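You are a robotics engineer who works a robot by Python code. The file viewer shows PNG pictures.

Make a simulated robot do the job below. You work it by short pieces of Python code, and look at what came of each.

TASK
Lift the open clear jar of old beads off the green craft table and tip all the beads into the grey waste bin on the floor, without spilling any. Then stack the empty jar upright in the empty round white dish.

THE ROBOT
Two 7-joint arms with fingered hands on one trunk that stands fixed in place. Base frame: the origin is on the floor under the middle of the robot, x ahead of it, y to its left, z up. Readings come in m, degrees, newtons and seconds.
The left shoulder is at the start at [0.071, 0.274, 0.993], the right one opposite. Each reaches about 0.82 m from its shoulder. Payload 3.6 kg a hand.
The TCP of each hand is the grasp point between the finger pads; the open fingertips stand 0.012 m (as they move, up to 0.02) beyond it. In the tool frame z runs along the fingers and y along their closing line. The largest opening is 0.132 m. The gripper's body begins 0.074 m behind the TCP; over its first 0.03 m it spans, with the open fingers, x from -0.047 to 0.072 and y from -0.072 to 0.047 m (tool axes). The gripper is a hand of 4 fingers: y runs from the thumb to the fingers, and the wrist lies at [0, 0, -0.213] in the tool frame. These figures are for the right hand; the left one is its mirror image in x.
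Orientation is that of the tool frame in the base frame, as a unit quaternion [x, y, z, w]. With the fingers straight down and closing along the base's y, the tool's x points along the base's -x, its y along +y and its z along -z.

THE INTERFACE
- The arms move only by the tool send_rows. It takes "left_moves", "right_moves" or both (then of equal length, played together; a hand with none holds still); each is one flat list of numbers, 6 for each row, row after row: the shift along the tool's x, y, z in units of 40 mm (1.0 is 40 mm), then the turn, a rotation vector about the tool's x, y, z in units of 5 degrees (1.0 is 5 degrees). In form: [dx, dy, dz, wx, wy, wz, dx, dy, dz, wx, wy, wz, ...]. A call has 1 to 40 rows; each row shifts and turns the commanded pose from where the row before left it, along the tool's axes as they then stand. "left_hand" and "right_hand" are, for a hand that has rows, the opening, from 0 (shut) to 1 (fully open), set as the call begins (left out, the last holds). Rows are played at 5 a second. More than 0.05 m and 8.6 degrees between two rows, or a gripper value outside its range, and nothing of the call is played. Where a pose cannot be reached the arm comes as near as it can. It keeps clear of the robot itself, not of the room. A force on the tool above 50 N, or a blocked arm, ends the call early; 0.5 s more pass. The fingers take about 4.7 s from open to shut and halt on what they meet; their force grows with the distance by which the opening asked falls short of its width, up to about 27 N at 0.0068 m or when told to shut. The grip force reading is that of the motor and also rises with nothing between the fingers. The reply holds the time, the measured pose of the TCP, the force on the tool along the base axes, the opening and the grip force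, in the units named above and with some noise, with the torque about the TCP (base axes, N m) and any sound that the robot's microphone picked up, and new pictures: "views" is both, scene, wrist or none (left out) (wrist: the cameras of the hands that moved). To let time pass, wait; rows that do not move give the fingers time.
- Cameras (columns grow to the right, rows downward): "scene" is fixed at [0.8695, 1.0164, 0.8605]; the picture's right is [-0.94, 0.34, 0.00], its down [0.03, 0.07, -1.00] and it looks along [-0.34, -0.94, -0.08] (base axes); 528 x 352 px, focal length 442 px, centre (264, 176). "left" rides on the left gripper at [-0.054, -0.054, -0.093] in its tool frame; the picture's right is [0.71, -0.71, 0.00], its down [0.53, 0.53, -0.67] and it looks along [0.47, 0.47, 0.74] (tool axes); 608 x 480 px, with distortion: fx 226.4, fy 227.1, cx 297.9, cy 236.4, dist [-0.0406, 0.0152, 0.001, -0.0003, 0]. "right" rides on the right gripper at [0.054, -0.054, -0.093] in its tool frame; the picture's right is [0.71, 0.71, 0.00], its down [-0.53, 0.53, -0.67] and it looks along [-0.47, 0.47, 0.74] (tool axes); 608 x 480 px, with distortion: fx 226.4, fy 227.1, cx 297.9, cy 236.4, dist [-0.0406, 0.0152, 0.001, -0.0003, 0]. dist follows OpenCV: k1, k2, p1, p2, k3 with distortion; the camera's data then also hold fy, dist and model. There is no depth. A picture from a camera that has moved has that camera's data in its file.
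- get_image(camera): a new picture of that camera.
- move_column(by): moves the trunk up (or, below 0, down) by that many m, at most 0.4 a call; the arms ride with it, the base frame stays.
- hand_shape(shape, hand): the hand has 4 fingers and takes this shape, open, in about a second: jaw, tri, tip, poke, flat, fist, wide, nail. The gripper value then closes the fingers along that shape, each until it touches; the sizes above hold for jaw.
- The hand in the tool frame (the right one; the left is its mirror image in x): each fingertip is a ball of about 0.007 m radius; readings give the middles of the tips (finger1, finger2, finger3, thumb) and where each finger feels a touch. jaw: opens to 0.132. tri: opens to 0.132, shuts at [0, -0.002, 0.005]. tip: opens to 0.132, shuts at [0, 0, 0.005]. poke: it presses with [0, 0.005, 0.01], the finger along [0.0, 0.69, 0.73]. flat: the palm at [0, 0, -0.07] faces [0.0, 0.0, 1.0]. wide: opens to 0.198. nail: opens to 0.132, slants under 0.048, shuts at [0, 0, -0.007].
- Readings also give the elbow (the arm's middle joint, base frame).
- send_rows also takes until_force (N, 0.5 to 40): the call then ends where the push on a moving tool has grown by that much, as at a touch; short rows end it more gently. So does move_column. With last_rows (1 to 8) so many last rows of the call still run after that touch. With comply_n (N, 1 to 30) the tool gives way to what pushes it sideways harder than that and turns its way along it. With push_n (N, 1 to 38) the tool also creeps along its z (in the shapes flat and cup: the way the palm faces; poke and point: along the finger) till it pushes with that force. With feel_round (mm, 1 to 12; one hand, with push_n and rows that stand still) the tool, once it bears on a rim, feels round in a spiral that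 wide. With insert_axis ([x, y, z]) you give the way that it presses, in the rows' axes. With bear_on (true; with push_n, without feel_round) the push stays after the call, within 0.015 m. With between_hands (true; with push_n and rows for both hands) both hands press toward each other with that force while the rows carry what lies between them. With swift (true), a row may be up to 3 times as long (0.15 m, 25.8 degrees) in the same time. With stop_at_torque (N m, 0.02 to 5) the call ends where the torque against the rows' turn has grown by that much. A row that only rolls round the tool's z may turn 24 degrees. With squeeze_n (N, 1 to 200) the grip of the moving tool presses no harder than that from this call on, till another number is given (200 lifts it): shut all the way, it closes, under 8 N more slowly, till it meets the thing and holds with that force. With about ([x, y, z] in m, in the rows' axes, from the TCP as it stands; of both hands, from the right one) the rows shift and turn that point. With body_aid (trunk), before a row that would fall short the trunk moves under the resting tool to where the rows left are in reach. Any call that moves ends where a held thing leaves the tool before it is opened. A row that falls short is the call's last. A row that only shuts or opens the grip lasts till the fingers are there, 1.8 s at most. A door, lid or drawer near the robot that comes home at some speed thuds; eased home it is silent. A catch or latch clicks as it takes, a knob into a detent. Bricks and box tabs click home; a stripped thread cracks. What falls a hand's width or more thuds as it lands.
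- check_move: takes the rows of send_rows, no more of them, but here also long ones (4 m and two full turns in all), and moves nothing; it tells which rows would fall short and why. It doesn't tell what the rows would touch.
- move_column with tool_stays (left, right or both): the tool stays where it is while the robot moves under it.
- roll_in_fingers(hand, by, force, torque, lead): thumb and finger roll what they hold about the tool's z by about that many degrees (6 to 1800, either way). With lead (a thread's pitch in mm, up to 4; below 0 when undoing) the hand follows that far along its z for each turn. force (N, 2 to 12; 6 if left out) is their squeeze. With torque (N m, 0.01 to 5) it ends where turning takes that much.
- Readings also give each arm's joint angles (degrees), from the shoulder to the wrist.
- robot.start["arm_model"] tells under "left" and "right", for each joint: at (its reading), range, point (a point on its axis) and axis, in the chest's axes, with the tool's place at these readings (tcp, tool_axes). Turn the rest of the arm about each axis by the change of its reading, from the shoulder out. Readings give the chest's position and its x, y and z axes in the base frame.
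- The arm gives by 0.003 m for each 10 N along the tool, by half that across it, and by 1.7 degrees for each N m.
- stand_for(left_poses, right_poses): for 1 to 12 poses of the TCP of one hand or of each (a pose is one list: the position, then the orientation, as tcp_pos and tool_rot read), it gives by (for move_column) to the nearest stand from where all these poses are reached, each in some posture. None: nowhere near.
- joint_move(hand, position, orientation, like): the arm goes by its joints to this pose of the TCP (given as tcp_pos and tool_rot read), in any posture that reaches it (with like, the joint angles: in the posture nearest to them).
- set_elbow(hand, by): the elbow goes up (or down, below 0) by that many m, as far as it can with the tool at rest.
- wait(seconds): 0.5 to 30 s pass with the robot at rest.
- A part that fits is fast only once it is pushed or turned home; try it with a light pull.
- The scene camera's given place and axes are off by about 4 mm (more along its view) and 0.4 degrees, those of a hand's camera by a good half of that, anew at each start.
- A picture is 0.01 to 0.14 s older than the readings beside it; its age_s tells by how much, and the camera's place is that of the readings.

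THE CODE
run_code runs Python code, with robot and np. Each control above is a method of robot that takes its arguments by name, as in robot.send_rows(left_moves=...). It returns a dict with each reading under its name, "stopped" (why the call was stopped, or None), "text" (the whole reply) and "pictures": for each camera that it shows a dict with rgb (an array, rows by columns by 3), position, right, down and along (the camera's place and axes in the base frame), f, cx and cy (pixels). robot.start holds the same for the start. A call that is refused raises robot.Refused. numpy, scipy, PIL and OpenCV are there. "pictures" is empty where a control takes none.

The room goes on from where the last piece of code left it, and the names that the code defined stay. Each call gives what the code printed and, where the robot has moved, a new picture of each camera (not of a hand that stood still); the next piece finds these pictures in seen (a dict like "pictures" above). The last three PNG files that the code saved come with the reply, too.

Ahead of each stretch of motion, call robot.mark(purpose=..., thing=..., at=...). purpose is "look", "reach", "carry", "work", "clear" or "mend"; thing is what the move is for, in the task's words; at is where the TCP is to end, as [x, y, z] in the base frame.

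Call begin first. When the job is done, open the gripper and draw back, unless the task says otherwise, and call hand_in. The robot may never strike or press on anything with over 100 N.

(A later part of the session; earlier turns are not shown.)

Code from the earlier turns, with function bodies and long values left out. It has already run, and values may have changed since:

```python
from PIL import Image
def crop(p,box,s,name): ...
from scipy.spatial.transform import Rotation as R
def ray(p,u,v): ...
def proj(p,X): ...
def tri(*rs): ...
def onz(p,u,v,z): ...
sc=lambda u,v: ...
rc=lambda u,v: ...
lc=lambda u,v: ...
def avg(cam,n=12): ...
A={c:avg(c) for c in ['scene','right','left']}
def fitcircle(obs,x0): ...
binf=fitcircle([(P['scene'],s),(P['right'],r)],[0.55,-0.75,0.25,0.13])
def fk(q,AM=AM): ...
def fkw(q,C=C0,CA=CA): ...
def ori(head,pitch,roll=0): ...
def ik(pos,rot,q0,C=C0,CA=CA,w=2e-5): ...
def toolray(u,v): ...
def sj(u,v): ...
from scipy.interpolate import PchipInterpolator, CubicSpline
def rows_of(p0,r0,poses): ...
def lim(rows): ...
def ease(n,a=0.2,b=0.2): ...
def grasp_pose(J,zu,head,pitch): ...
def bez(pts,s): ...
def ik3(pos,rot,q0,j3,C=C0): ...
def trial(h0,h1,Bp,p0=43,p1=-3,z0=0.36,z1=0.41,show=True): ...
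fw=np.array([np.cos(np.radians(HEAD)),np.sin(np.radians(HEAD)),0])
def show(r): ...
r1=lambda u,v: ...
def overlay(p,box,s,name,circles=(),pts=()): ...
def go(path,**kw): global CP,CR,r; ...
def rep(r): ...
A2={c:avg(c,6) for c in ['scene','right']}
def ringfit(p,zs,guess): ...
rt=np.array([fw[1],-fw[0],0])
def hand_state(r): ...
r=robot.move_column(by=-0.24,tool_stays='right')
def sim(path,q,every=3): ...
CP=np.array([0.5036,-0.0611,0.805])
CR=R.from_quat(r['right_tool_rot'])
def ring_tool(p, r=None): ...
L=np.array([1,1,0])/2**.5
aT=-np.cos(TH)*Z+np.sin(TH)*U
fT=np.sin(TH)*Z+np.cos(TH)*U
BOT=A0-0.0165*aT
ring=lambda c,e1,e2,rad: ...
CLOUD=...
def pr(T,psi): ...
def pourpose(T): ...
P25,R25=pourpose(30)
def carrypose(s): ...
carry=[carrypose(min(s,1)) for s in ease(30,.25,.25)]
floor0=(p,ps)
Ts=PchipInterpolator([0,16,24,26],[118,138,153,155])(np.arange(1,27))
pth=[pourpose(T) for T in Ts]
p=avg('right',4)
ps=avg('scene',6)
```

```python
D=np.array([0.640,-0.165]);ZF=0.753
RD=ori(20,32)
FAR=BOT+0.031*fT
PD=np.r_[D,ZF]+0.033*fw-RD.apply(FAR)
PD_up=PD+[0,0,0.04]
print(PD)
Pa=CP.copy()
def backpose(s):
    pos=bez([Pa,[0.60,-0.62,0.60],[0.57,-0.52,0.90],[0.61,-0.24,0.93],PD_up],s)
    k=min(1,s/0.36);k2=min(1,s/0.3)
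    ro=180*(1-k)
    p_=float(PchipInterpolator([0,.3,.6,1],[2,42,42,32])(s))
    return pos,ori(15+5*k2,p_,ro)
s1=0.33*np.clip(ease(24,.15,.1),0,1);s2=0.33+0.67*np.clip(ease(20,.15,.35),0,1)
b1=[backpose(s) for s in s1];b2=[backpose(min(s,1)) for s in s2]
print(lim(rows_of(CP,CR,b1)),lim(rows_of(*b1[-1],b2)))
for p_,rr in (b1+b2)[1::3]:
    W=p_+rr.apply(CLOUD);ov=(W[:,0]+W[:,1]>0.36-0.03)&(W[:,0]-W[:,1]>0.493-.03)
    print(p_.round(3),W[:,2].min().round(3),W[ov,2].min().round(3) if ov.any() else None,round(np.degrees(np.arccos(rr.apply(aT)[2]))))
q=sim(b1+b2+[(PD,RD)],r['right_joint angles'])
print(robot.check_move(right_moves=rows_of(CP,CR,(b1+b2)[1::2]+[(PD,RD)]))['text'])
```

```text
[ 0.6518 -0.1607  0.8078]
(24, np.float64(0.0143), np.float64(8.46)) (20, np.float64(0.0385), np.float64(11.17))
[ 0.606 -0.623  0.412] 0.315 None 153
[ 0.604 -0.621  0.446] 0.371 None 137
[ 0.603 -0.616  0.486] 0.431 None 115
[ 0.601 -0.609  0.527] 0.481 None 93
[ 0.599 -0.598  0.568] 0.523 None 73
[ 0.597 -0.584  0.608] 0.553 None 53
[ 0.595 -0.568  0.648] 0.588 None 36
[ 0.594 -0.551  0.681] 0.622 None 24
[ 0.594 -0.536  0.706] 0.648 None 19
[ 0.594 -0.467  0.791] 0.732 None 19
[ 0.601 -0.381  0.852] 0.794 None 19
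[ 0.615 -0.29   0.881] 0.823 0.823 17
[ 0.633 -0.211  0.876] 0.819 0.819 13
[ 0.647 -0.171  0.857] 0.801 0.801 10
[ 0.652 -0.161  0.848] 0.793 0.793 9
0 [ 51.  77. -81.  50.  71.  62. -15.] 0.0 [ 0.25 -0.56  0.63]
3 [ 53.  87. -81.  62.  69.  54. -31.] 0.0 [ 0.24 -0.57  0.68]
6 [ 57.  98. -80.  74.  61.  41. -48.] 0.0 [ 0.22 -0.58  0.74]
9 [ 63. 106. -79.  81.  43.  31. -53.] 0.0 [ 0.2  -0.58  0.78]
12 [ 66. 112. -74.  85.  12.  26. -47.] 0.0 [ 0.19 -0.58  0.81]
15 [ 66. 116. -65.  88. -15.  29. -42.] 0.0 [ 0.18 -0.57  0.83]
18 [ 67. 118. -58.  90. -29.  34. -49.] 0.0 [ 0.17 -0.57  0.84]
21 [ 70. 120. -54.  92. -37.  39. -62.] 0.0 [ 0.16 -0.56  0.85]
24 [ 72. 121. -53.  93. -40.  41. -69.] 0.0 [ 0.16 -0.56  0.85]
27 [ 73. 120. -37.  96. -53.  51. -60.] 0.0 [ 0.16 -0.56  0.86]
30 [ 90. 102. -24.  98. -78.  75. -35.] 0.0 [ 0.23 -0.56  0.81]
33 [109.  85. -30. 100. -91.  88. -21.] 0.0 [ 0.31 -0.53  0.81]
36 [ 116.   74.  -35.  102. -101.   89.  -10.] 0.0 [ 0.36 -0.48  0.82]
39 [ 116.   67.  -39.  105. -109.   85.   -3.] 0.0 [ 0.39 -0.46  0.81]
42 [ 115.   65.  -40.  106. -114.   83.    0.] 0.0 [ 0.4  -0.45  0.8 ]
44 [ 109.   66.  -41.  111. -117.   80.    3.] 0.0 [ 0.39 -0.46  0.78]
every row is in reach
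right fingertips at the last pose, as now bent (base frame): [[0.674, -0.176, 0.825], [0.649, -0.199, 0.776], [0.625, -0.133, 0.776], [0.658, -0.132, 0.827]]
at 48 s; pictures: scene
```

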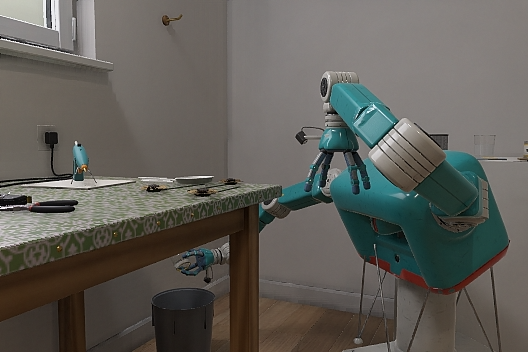

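```python
def backpose(s):
    pos=bez([Pa,[0.60,-0.62,0.60],[0.57,-0.52,0.88],[0.61,-0.24,0.91],PD_up],s)
    k=min(1,s/0.30)
    p_=float(PchipInterpolator([0,.28,.6,1],[2,42,40,32])(s))
    return pos,ori(15+5*k,p_,180*(1-k))
s1=0.30*np.clip(ease(26,.12,.12),0,1);s2=0.30+0.70*np.clip(ease(19,.15,.35),0,1)
b1=[backpose(s) for s in s1];b2=[backpose(min(s,1)) for s in s2]
print(lim(rows_of(CP,CR,b1)),lim(rows_of(*b1[-1],b2)))
robot.mark(purpose='carry',thing='empty jar to the round white dish',at=[float(x) for x in PD])
go(b1);hand_state(r)
p=avg('right',6);print(ring_tool(p));crop(np.clip(p['f32']*1.5,0,255).astype(np.uint8),(0,0,608,480),2,'a.png');ps=avg('scene',6);crop(np.clip(ps['f32']*2,0,255).astype(np.uint8),(80,260,400,352),4,'b.png')
```

```text
(26, np.float64(0.0116), np.float64(8.37)) (19, np.float64(0.0416), np.float64(1.08))
(26, np.float64(0.0116), np.float64(8.37)) cmd [ 0.5947 -0.562   0.6528] stopped None
t: 53.6
right_tcp_pos: [0.5927, -0.5637, 0.6551]
right_tool_rot: [0.892, -0.195, 0.345, -0.217]
right_force: [-0.7, 0.6, 0.0]
right_moment: [0.01, 0.0, -0.05]
right_gripper_width: 0.068
right_gripper_force: 13.9
right_shape: jaw
right_fingertips: [[0.0322, 0.0004, 0.0052], [-0.0004, 0.05, 0.0053], [-0.0496, 0.0, 0.005], [0.0, -0.0347, 0.0043]]
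right_touch: [[0.0297, -0.0013, 0.002], [-0.0013, 0.0472, 0.0071], [-0.0464, 0.0024, 0.0058], [0.0026, -0.0327, -0.0006]]
right_joint angles: [76.2, 119.1, -61.6, 91.4, -36.8, 37.7, -86.8]
right_elbow: [0.1595, -0.5673, 0.843]
right joints allow a turn about the tool's z of: [310.0, -90.0]
trunk travel left (down, up): [-0.006, 0.67]
chest position: [0.0976, 0.0007, 0.7282]
tips l,u,z [[0.0231, 0.0225, 0.0052], [0.0351, -0.0356, 0.0053], [-0.0351, -0.0351, 0.005], [-0.0245, 0.0245, 0.0043]]
 touch [0.0201 0.0219 0.002 ] world [ 0.6147 -0.5769  0.6702] dir f,r,up [-0.0028 -0.003   0.0017]
 touch [ 0.0325 -0.0343  0.0071] world [ 0.5874 -0.6004  0.625 ] dir f,r,up [ 0.0022 -0.0026 -0.0002]
 touch [-0.0311 -0.0345  0.0058] world [ 0.5645 -0.5411  0.6253] dir f,r,up [ 0.001   0.004  -0.0001]
 touch [-0.0213  0.025  -0.0006] world [ 0.6005 -0.538   0.6739] dir f,r,up [-0.0034  0.0032  0.0036]
(np.int64(166), np.int64(267))
at 54 s; pictures: scene, right, a.png, b.png
```

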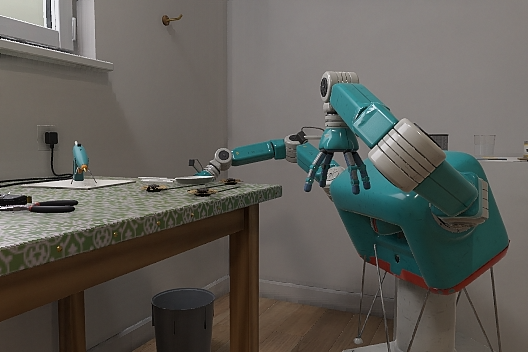

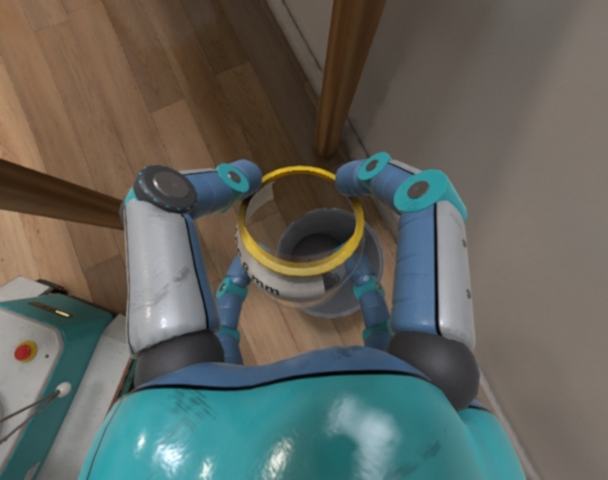

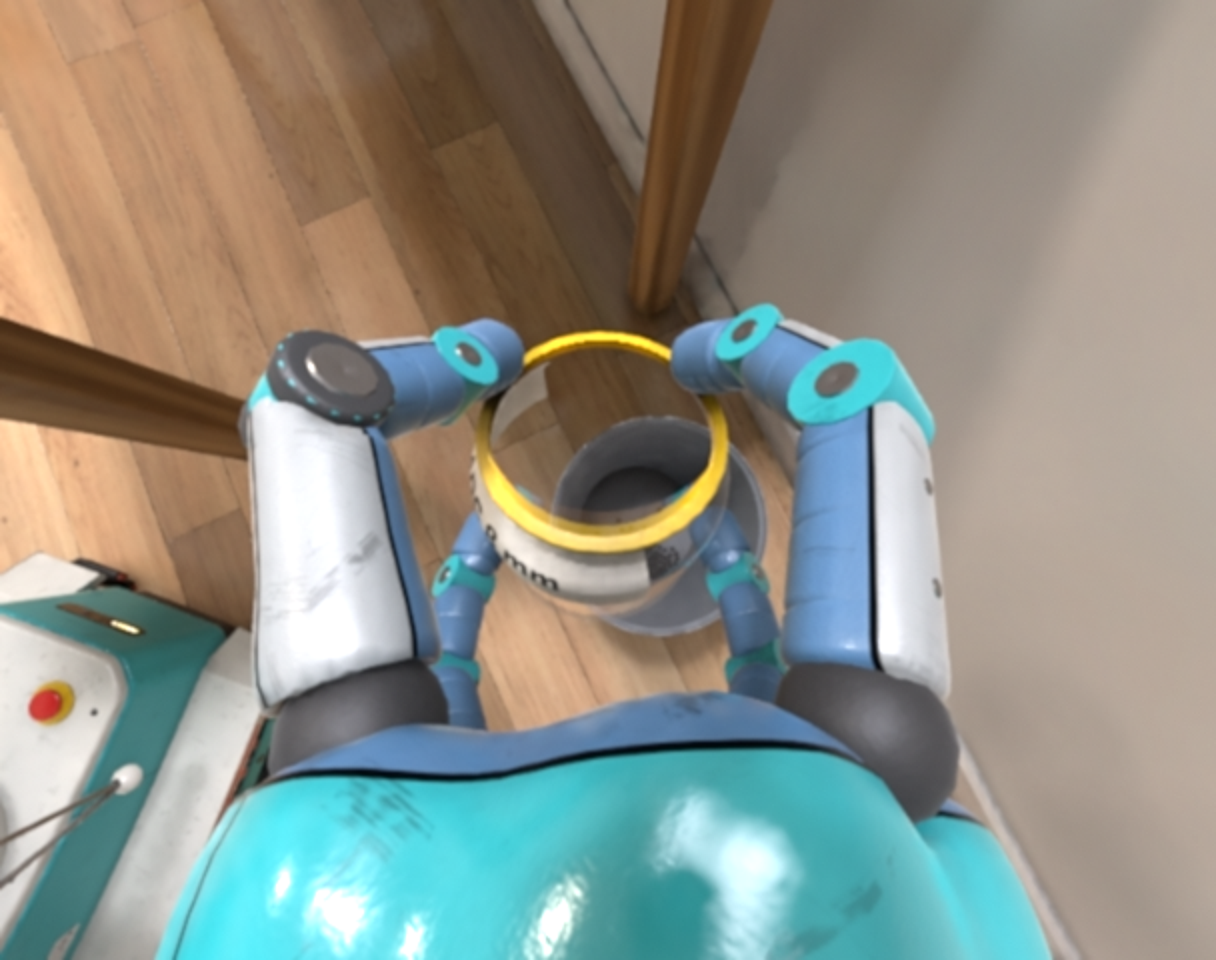

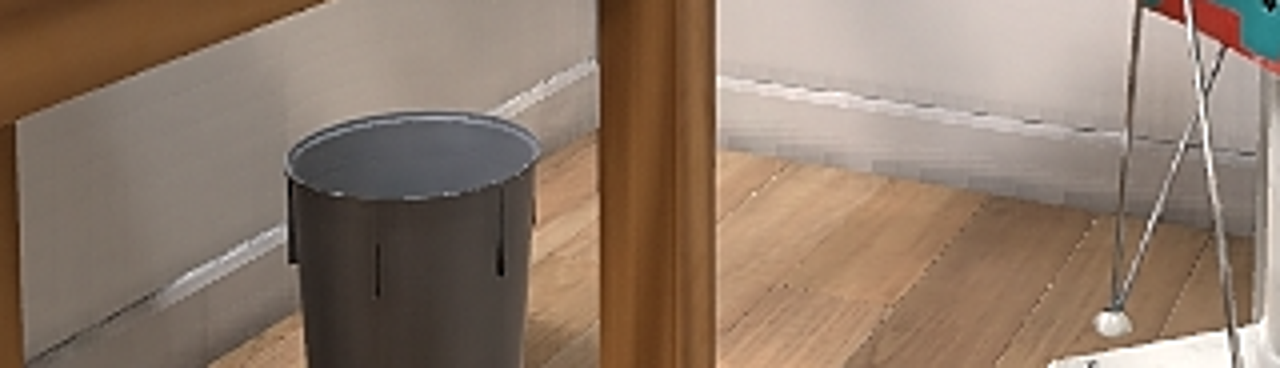

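```python
print('speck',onz(p,4,260,0),onz(floor0[0],197.5,149,0))
go(b2);hand_state(r)
p=avg('right',6);ps=avg('scene',6)
Tm=np.array(r['right_tcp_pos']);Rm=R.from_quat(r['right_tool_rot'])
jb=Tm+Rm.apply(np.vstack([ring(BOT,fT,L,.032),r['right_fingertips']]))
overlay(p,(170,100,430,350),4,'a.png',[[0.6405,-0.166,0.769,0.053]],jb);overlay(ps,(155,115,255,195),10,'b.png',[[0.6405,-0.166,0.769,0.053]],jb)
```

```text
speck [0.2288 0.3818 0.    ] [ 0.8557 -0.1228  0.    ]
(19, np.float64(0.0416), np.float64(1.08)) cmd [ 0.6518 -0.1607  0.8478] stopped None
t: 57.9
right_tcp_pos: [0.6515, -0.1605, 0.8482]
right_tool_rot: [0.853, -0.191, 0.41, -0.261]
right_force: [0.0, -0.6, -0.1]
right_moment: [0.02, 0.0, 0.03]
right_gripper_width: 0.068
right_gripper_force: 14.6
right_shape: jaw
right_fingertips: [[0.0322, 0.0004, 0.0052], [-0.0004, 0.05, 0.0053], [-0.0496, 0.0, 0.005], [0.0, -0.0347, 0.0043]]
right_touch: [[0.0302, -0.0008, 0.0018], [-0.002, 0.0469, 0.007], [-0.0476, 0.0022, 0.0056], [0.0013, -0.0323, -0.0013]]
right_joint angles: [113.8, 63.6, -37.9, 106.0, -115.1, 84.6, -0.3]
right_elbow: [0.4001, -0.4466, 0.7953]
right joints allow a turn about the tool's z of: [200.0, -170.0]
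trunk travel left (down, up): [-0.006, 0.67]
chest position: [0.0976, 0.0007, 0.7285]
tips l,u,z [[0.0231, 0.0225, 0.0052], [0.0351, -0.0356, 0.0053], [-0.0351, -0.0351, 0.005], [-0.0245, 0.0245, 0.0043]]
 touch [0.0208 0.0219 0.0018] world [ 0.6709 -0.1756  0.8658] dir f,r,up [-0.0032 -0.0023  0.0013]
 touch [ 0.0317 -0.0346  0.007 ] world [ 0.6507 -0.1945  0.8151] dir f,r,up [ 0.002  -0.0033  0.    ]
 touch [-0.0321 -0.0352  0.0056] world [ 0.6276 -0.1349  0.8154] dir f,r,up [ 0.0004  0.003  -0.0004]
 touch [-0.0219  0.0238 -0.0013] world [ 0.6548 -0.136   0.8691] dir f,r,up [-0.0052  0.0026  0.0023]
at 58 s; pictures: scene, right, a.png, b.png
```

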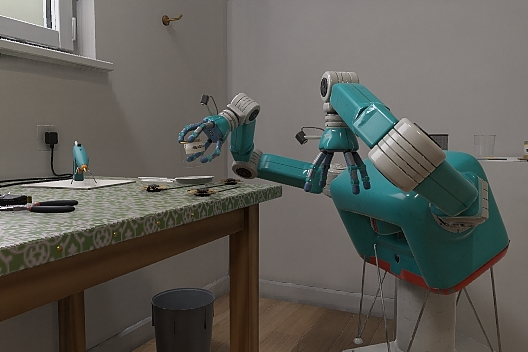

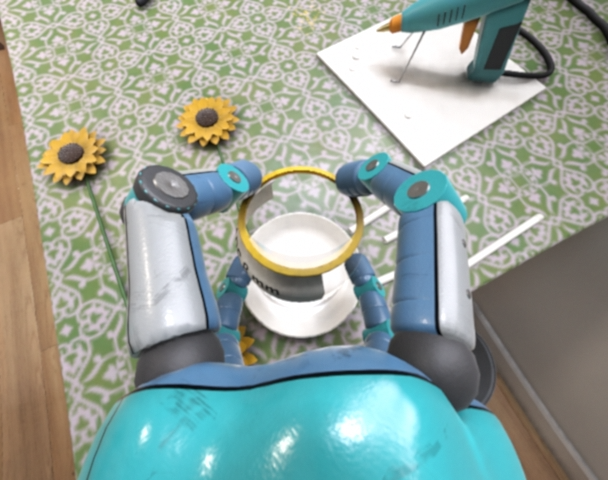

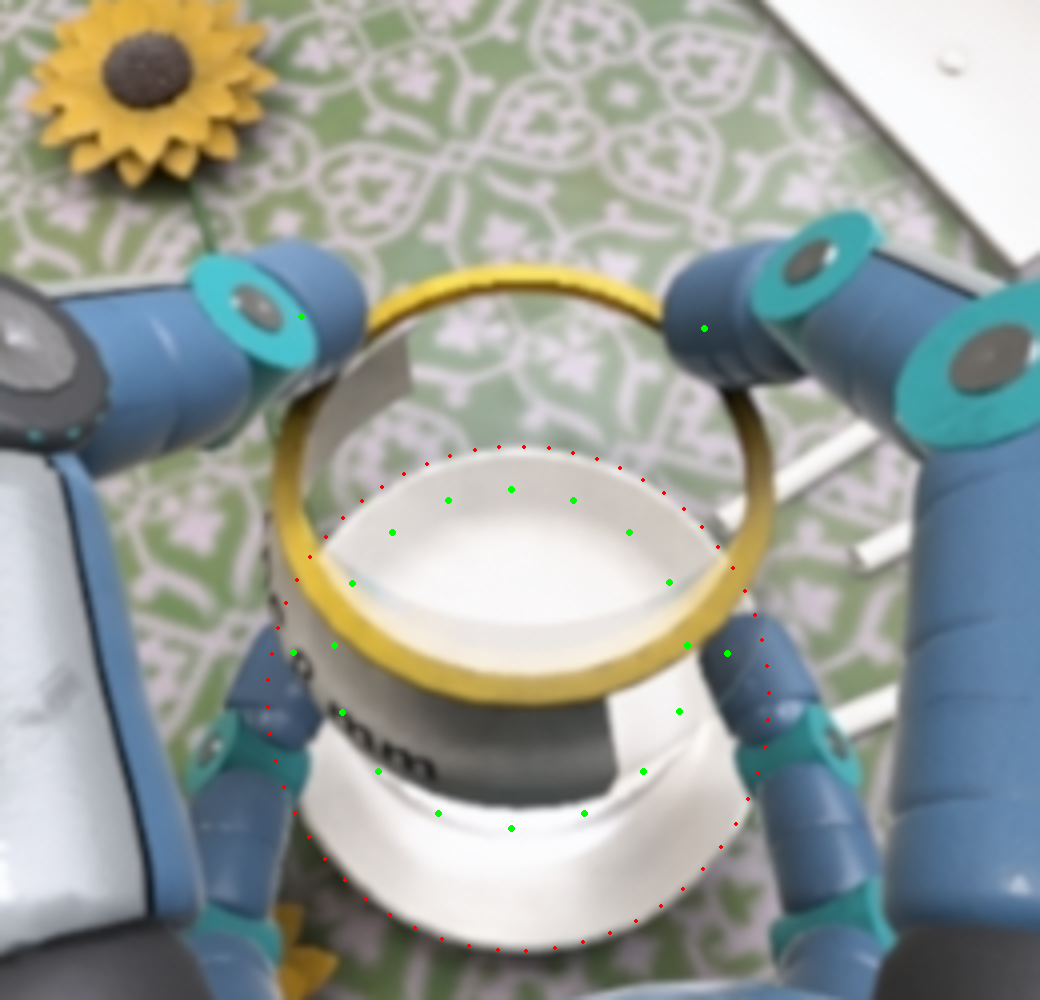

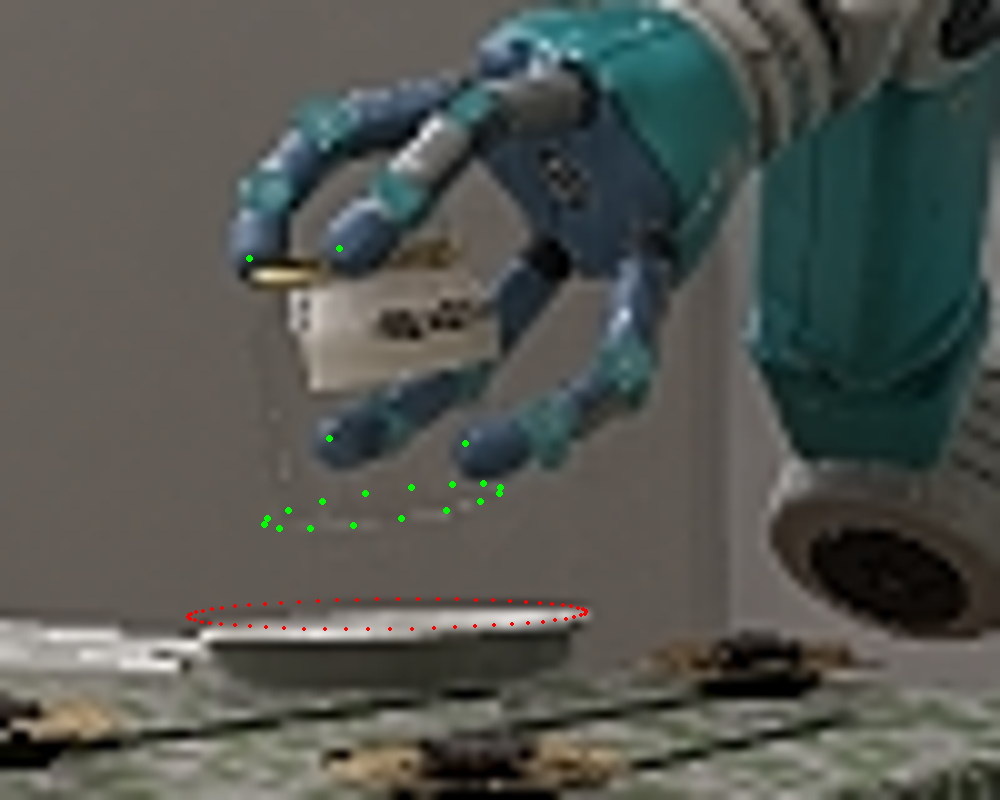

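```python
dzs=np.cumsum([.005]*6+[.003]*2+[.0015]*6)
go([(CP-np.array([0,0,d]),RD) for d in dzs],until_force=1.8);hand_state(r)
p=avg('right',6);ps=avg('scene',6)
crop(p,(170,100,430,350),4,'a.png');crop(ps,(155,125,255,205),10,'b.png')
pl=avg('left',6)
ims=[]
for pp in (A['left'],pl):
    u,v=proj(pp,[0.2288,0.3818,0])[0];print(u,v)
    ims.append(np.array(Image.fromarray(pp['rgb']).crop((int(u)-40,int(v)-40,int(u)+40,int(v)+40)).resize((480,480),Image.BICUBIC)))
Image.fromarray(np.hstack(ims)).save('c.png')
```

```text
(14, np.float64(0.005), np.float64(0.0)) cmd [ 0.6508 -0.1605  0.809 ] stopped stopped in row 13 (right hand): the force on the tool changed by as much as was asked; the commanded pose now lies on the row's line, as far along as the tool got
t: 61.0
right_tcp_pos: [0.6508, -0.1605, 0.809]
right_tool_rot: [0.853, -0.191, 0.41, -0.261]
right_force: [0.0, 1.2, 0.0]
right_moment: [-0.02, -0.02, 0.0]
right_gripper_width: 0.068
right_gripper_force: 14.1
right_shape: jaw
right_fingertips: [[0.0322, 0.0004, 0.0052], [-0.0004, 0.05, 0.0053], [-0.0496, 0.0, 0.005], [0.0, -0.0347, 0.0043]]
right_touch: [[0.0303, -0.0002, 0.0018], [-0.002, 0.047, 0.006], [-0.0471, 0.0023, 0.0058], [0.0019, -0.0333, -0.0016]]
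right_joint angles: [108.3, 64.7, -38.4, 110.9, -118.2, 81.8, 2.6]
right_elbow: [0.3953, -0.4568, 0.7738]
right joints allow a turn about the tool's z of: [200.0, -180.0]
trunk travel left (down, up): [-0.006, 0.67]
chest position: [0.0976, 0.0007, 0.7285]
stopped in row 13 (right hand): the force on the tool changed by as much as was asked; the commanded pose now lies on the row's line, as far along as the tool got
tips l,u,z [[0.0231, 0.0225, 0.0052], [0.0351, -0.0356, 0.0053], [-0.0351, -0.0351, 0.005], [-0.0245, 0.0245, 0.0043]]
 touch [0.0213 0.0216 0.0018] world [ 0.6702 -0.1762  0.8263] dir f,r,up [-0.0034 -0.0018  0.001 ]
 touch [ 0.0318 -0.0346  0.006 ] world [ 0.6492 -0.1949  0.7764] dir f,r,up [ 0.0011 -0.0032  0.0005]
 touch [-0.0317 -0.0349  0.0058] world [ 0.6273 -0.1352  0.7763] dir f,r,up [ 0.0007  0.0034 -0.0003]
 touch [-0.0222  0.0249 -0.0016] world [ 0.6544 -0.1357  0.831 ] dir f,r,up [-0.0048  0.0023  0.0034]
274.97273028443516 157.0199413849754
286.16478259546716 153.37538163173707
at 61 s; pictures: scene, right, a.png, b.png, c.png
```

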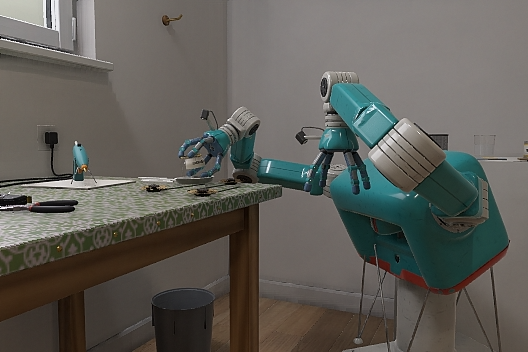

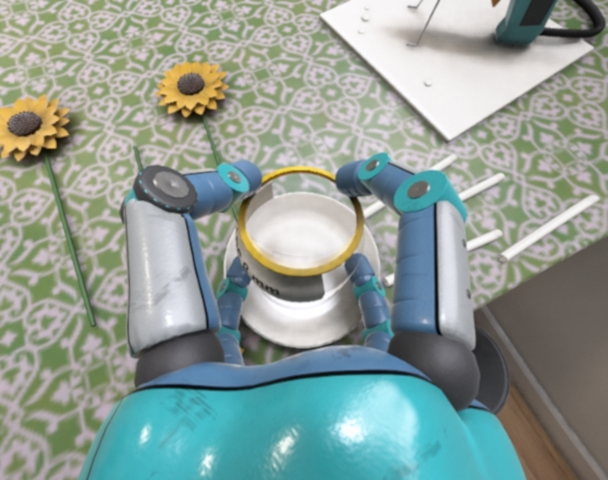

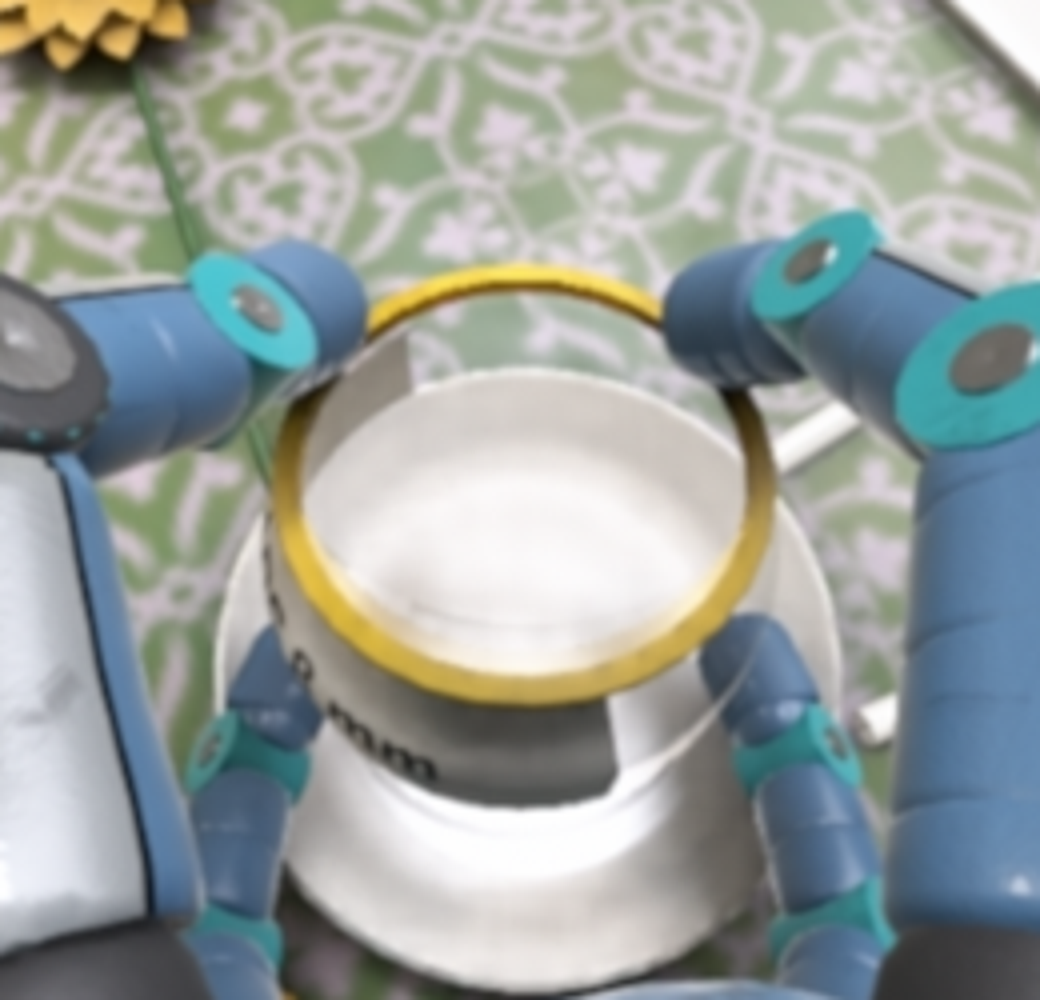

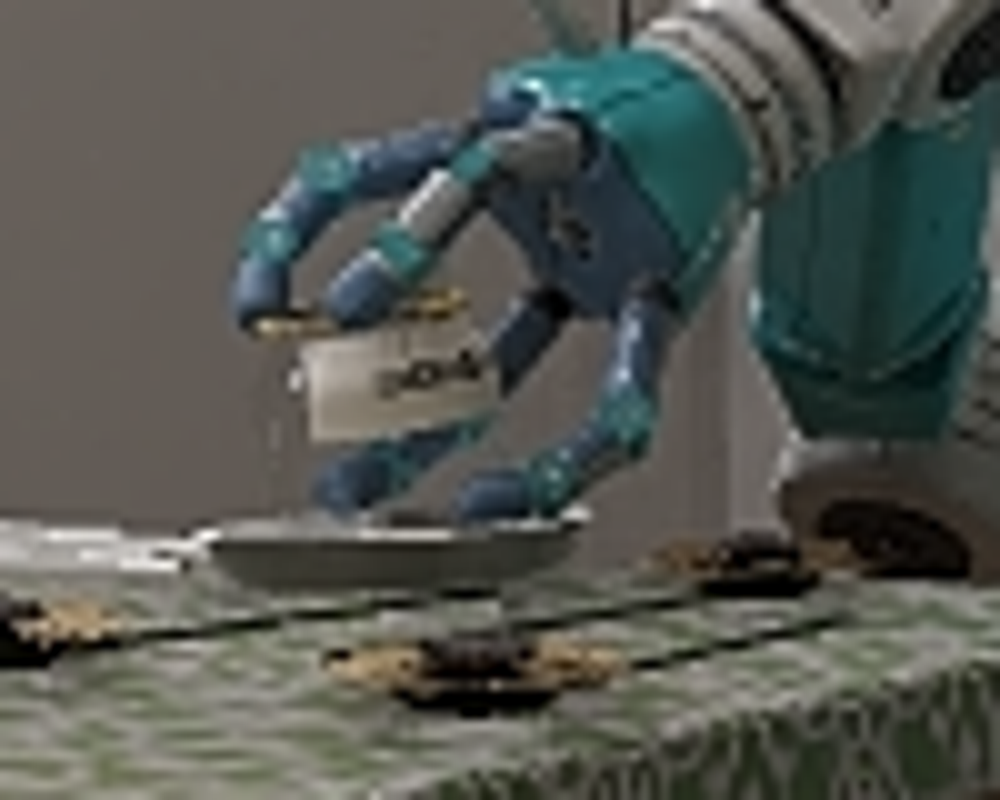

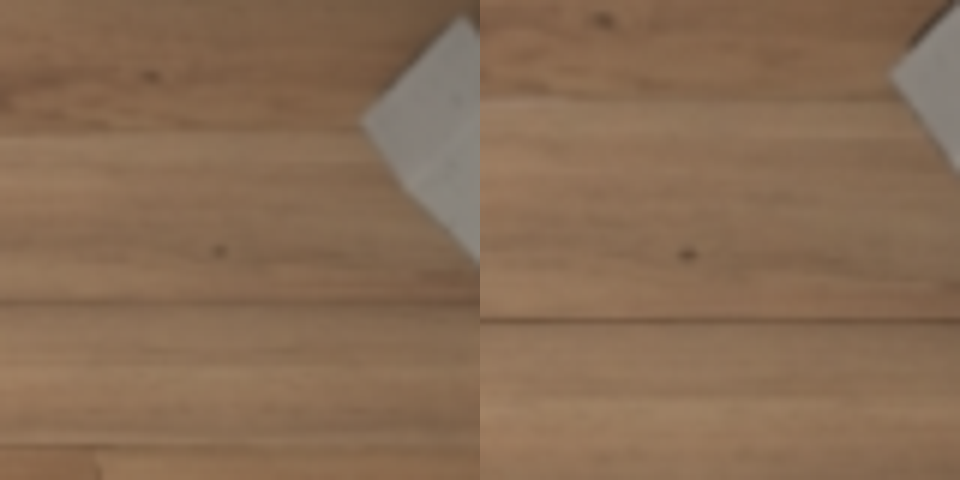

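```python
END=CP-0.13*fw+np.array([0,-0.02,0.11])
robot.mark(purpose='clear',thing='empty jar in the round white dish',at=[float(x) for x in END])
go([(CP+np.array([0,0,0.0025])*k/6,RD) for k in range(1,7)],right_hand=0.76);hand_state(r)
p=avg('right',6);ps=avg('scene',6)
crop(p,(170,100,430,350),4,'a.png');crop(ps,(155,125,255,205),10,'b.png');ringfit(p,(.818,.821),D)
```

```text
(6, np.float64(0.0004), np.float64(0.26)) cmd [ 0.6508 -0.1605  0.8115] stopped None
t: 62.6
right_tcp_pos: [0.6506, -0.1606, 0.813]
right_tool_rot: [0.854, -0.189, 0.41, -0.259]
right_force: [0.9, -1.3, 4.1]
right_moment: [-0.01, 0.07, 0.03]
right_gripper_width: 0.1064
right_gripper_force: 0.0
right_shape: jaw
right_fingertips: [[0.0557, 0.0007, 0.0053], [-0.0001, 0.0596, 0.0055], [-0.0655, 0.0, 0.0061], [-0.0001, -0.0567, 0.0049]]
right_touch: [-, [-0.0009, 0.0638, 0.0127], [-0.0708, -0.0043, 0.0062], -]
right_joint angles: [108.7, 64.7, -38.3, 110.5, -117.7, 82.0, 2.0]
right_elbow: [0.3949, -0.4567, 0.7737]
right joints allow a turn about the tool's z of: [200.0, -180.0]
trunk travel left (down, up): [-0.006, 0.67]
chest position: [0.0974, 0.0007, 0.7285]
tips l,u,z [[0.0399, 0.0389, 0.0053], [0.0421, -0.0422, 0.0055], [-0.0463, -0.0463, 0.0061], [-0.0402, 0.04, 0.0049]]
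 touch [ 0.0445 -0.0457  0.0127] world [ 0.6532 -0.2072  0.7676] dir f,r,up [ 0.0042  0.0024 -0.0068]
 touch [-0.0531 -0.047   0.0062] world [ 0.6141 -0.1175  0.7696] dir f,r,up [-0.0003 -0.0068 -0.0007]
0.818 [ 0.638  -0.1609  0.0279] 0.0006785713810517554
0.821 [ 0.6375 -0.1612  0.0273] 0.0006621061791914276
at 63 s; pictures: scene, right, a.png, b.png
```

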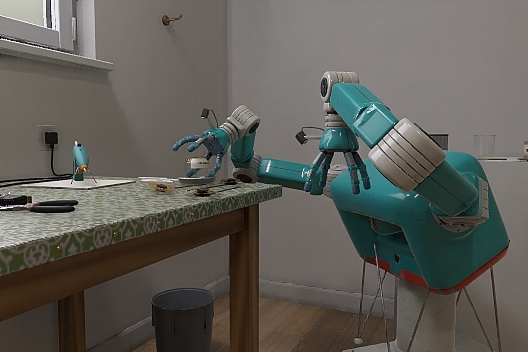

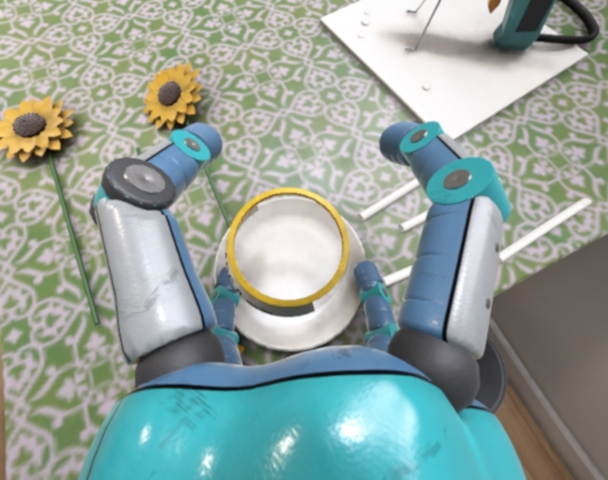

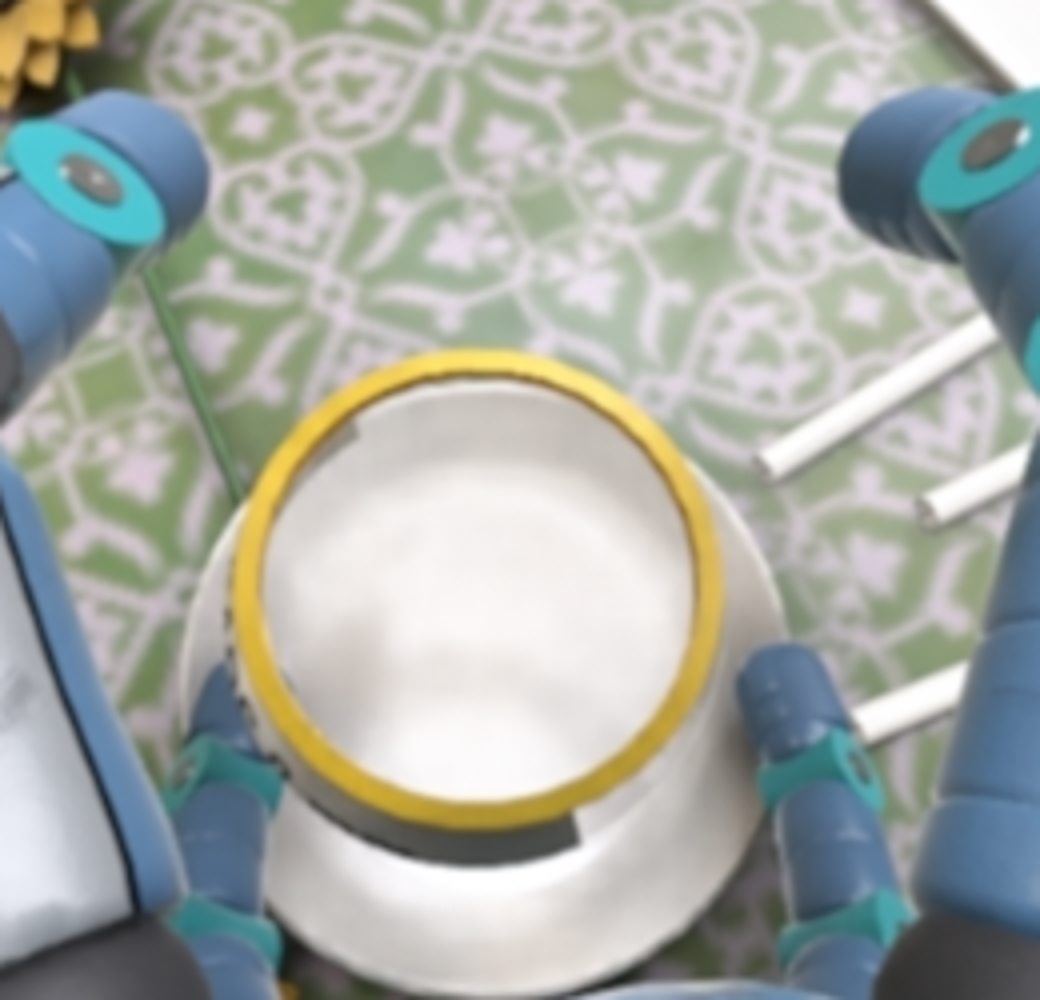

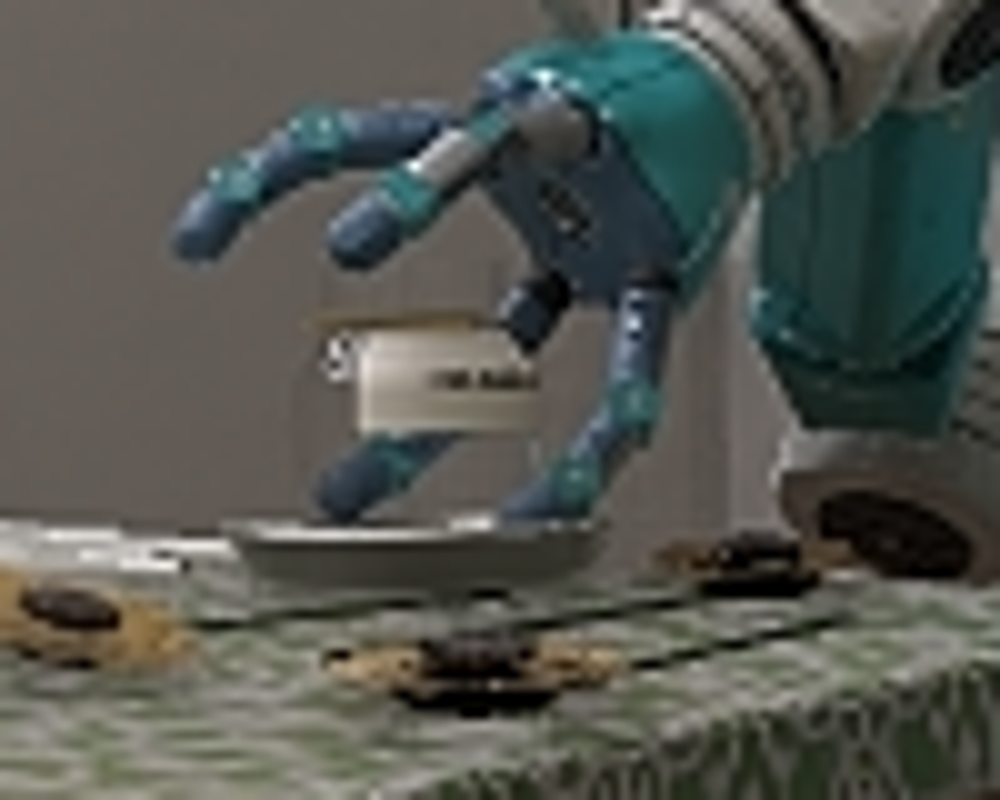

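```python
tilt_view=(p,ps)
Pb=CP.copy()
MID=Pb-0.05*fw-0.004*rt+[0,0,0.075]
go([(bez([Pb,Pb+[0,0,0.022]-0.006*rt,MID],min(s,1)),RD) for s in ease(10,.45,.2)]);hand_state(r)
p=avg('right',6);ps=avg('scene',6)
crop(p,(130,20,400,260),4,'a.png');crop(ps,(135,145,255,205),9,'b.png');crop(A['scene'],(135,145,255,205),9,'c.png');ringfit(p,(.821,),D+[-.002,.004])
```

```text
(10, np.float64(0.0178), np.float64(0.0)) cmd [ 0.6024 -0.1738  0.8865] stopped None
t: 68.0
right_tcp_pos: [0.6029, -0.1735, 0.8856]
right_tool_rot: [0.855, -0.188, 0.408, -0.259]
right_force: [0.6, 0.1, 0.1]
right_moment: [0.01, -0.01, 0.03]
right_gripper_width: 0.1015
right_gripper_force: 0.2
right_shape: jaw
right_fingertips: [[0.0568, 0.0002, 0.0053], [0.0005, 0.0573, 0.0046], [-0.0574, 0.0002, 0.0053], [-0.0001, -0.0567, 0.0049]]
right_joint angles: [118.0, 66.9, -33.9, 110.2, -108.6, 91.4, 1.6]
right_elbow: [0.3856, -0.4546, 0.8204]
right joints allow a turn about the tool's z of: [180.0, -170.0]
trunk travel left (down, up): [-0.006, 0.67]
chest position: [0.0976, 0.0007, 0.7285]
tips l,u,z [[0.0403, 0.04, 0.0053], [0.0409, -0.0402, 0.0046], [-0.0404, -0.0407, 0.0053], [-0.0402, 0.04, 0.0049]]
0.821 [ 0.6382 -0.1606  0.0268] 0.0004869896661970126
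at 68 s; pictures: scene, right, a.png, b.png, c.png
```

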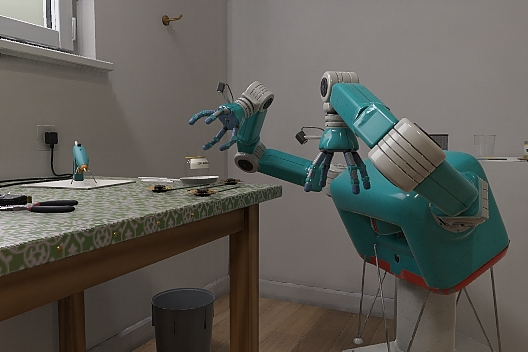

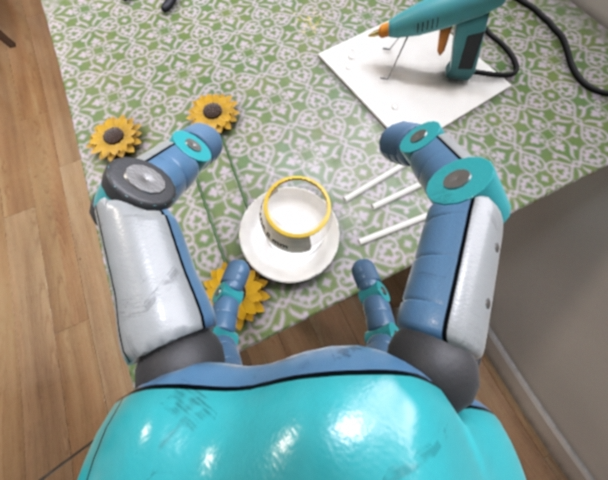

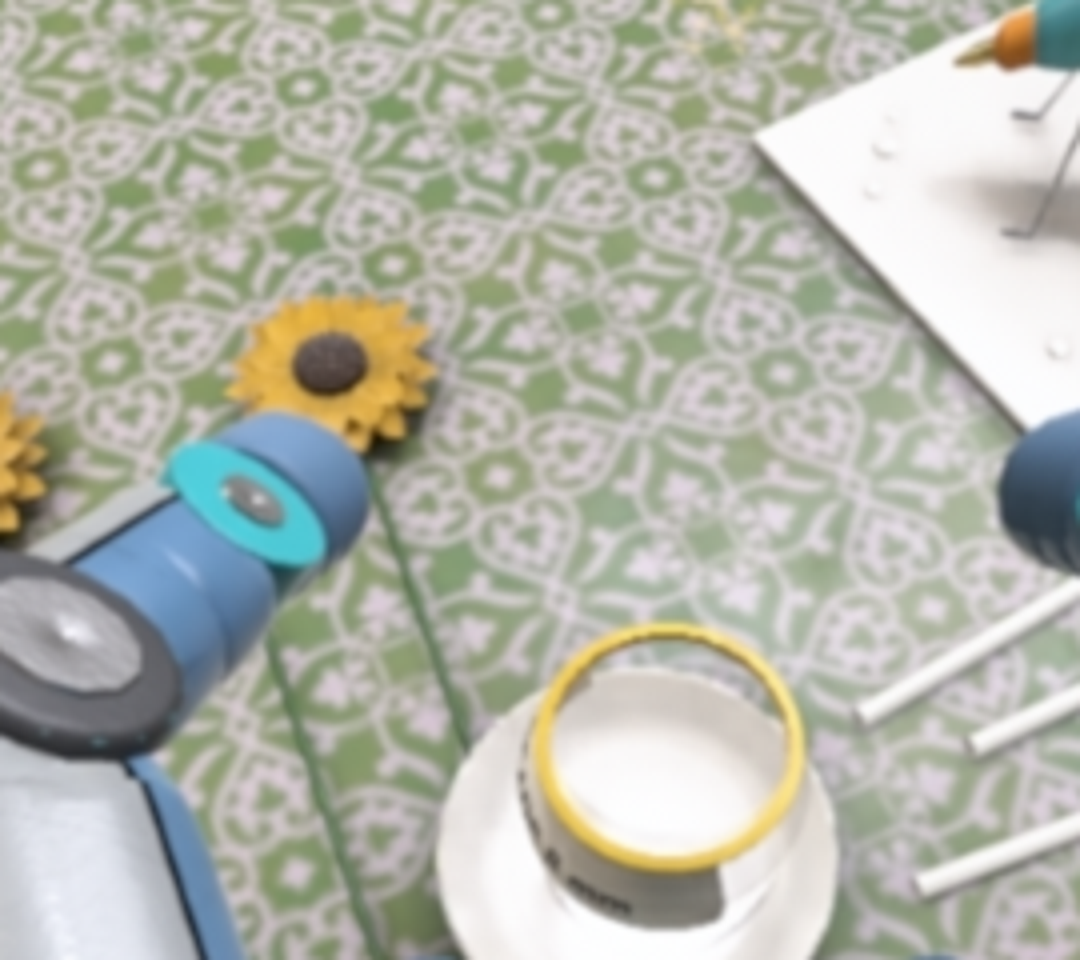

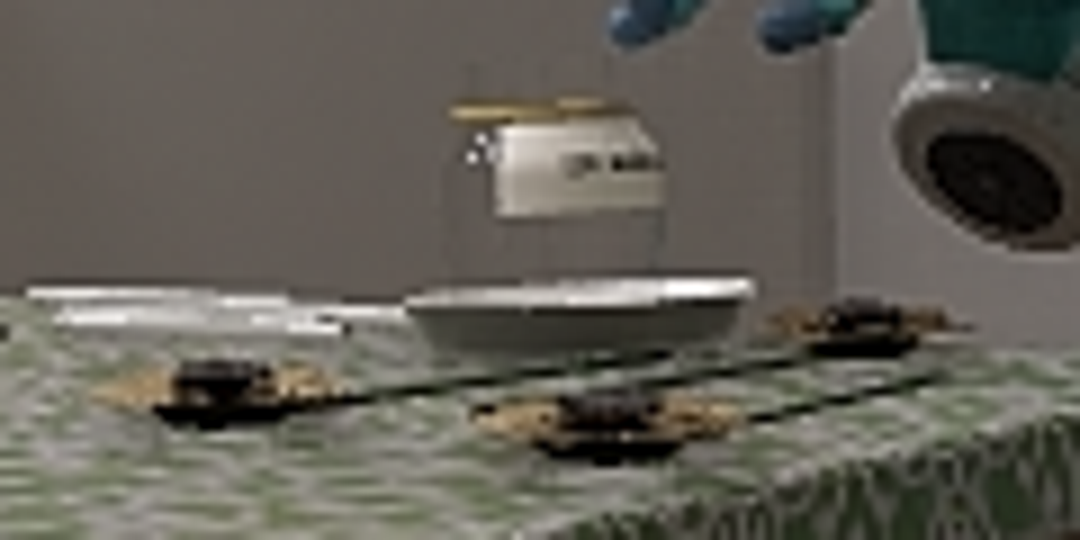

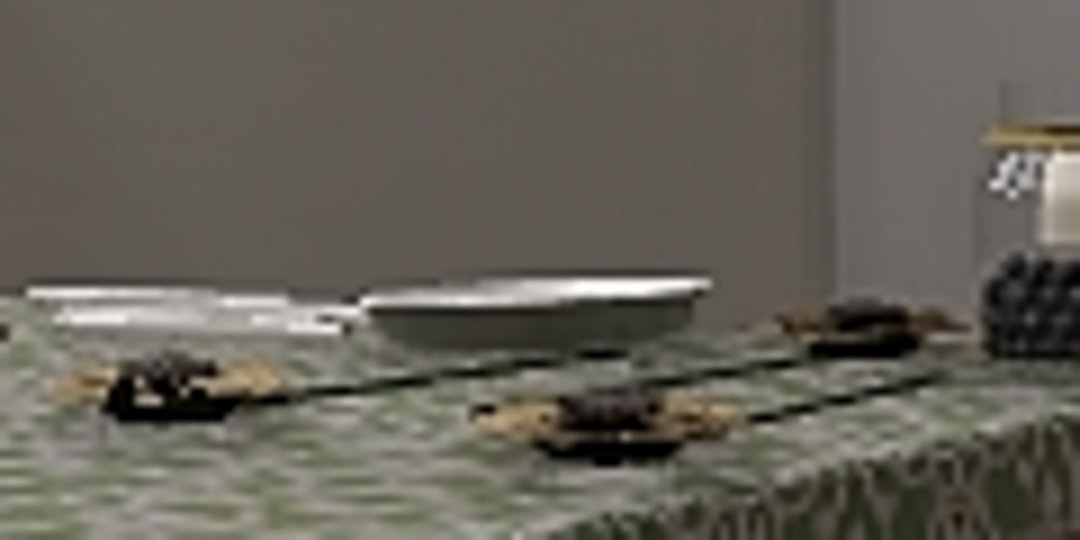

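```python
p=avg('right',10);ps=avg('scene',16)
crop(np.clip((p['f32']-150)*2.4,0,255).astype(np.uint8),(225,165,355,295),8,'a.png')
crop(np.clip((ps['f32']-55)*3.5,0,255).astype(np.uint8),(172,143,228,193),18,'b.png')
crop(ps,(172,143,228,193),18,'c.png')
ringfit(p,(.818,.821,.824),D+[-.002,.004])
print('flower3',onz(p,212,110.5,0.763),'was',onz(A2['right'],338,-2,0.763),(0.7621,-0.0147))
```

```text
0.818 [ 0.6396 -0.1602  0.0273] 0.00048783365973012737
0.821 [ 0.6384 -0.1606  0.0268] 0.00047971066786675745
0.824 [ 0.6372 -0.1611  0.0264] 0.00047158804510259885
flower3 [ 0.7515 -0.0008  0.763 ] was [ 0.7542 -0.0146  0.763 ] (0.7621, -0.0147)
at 68 s; pictures: a.png, b.png, c.png
```

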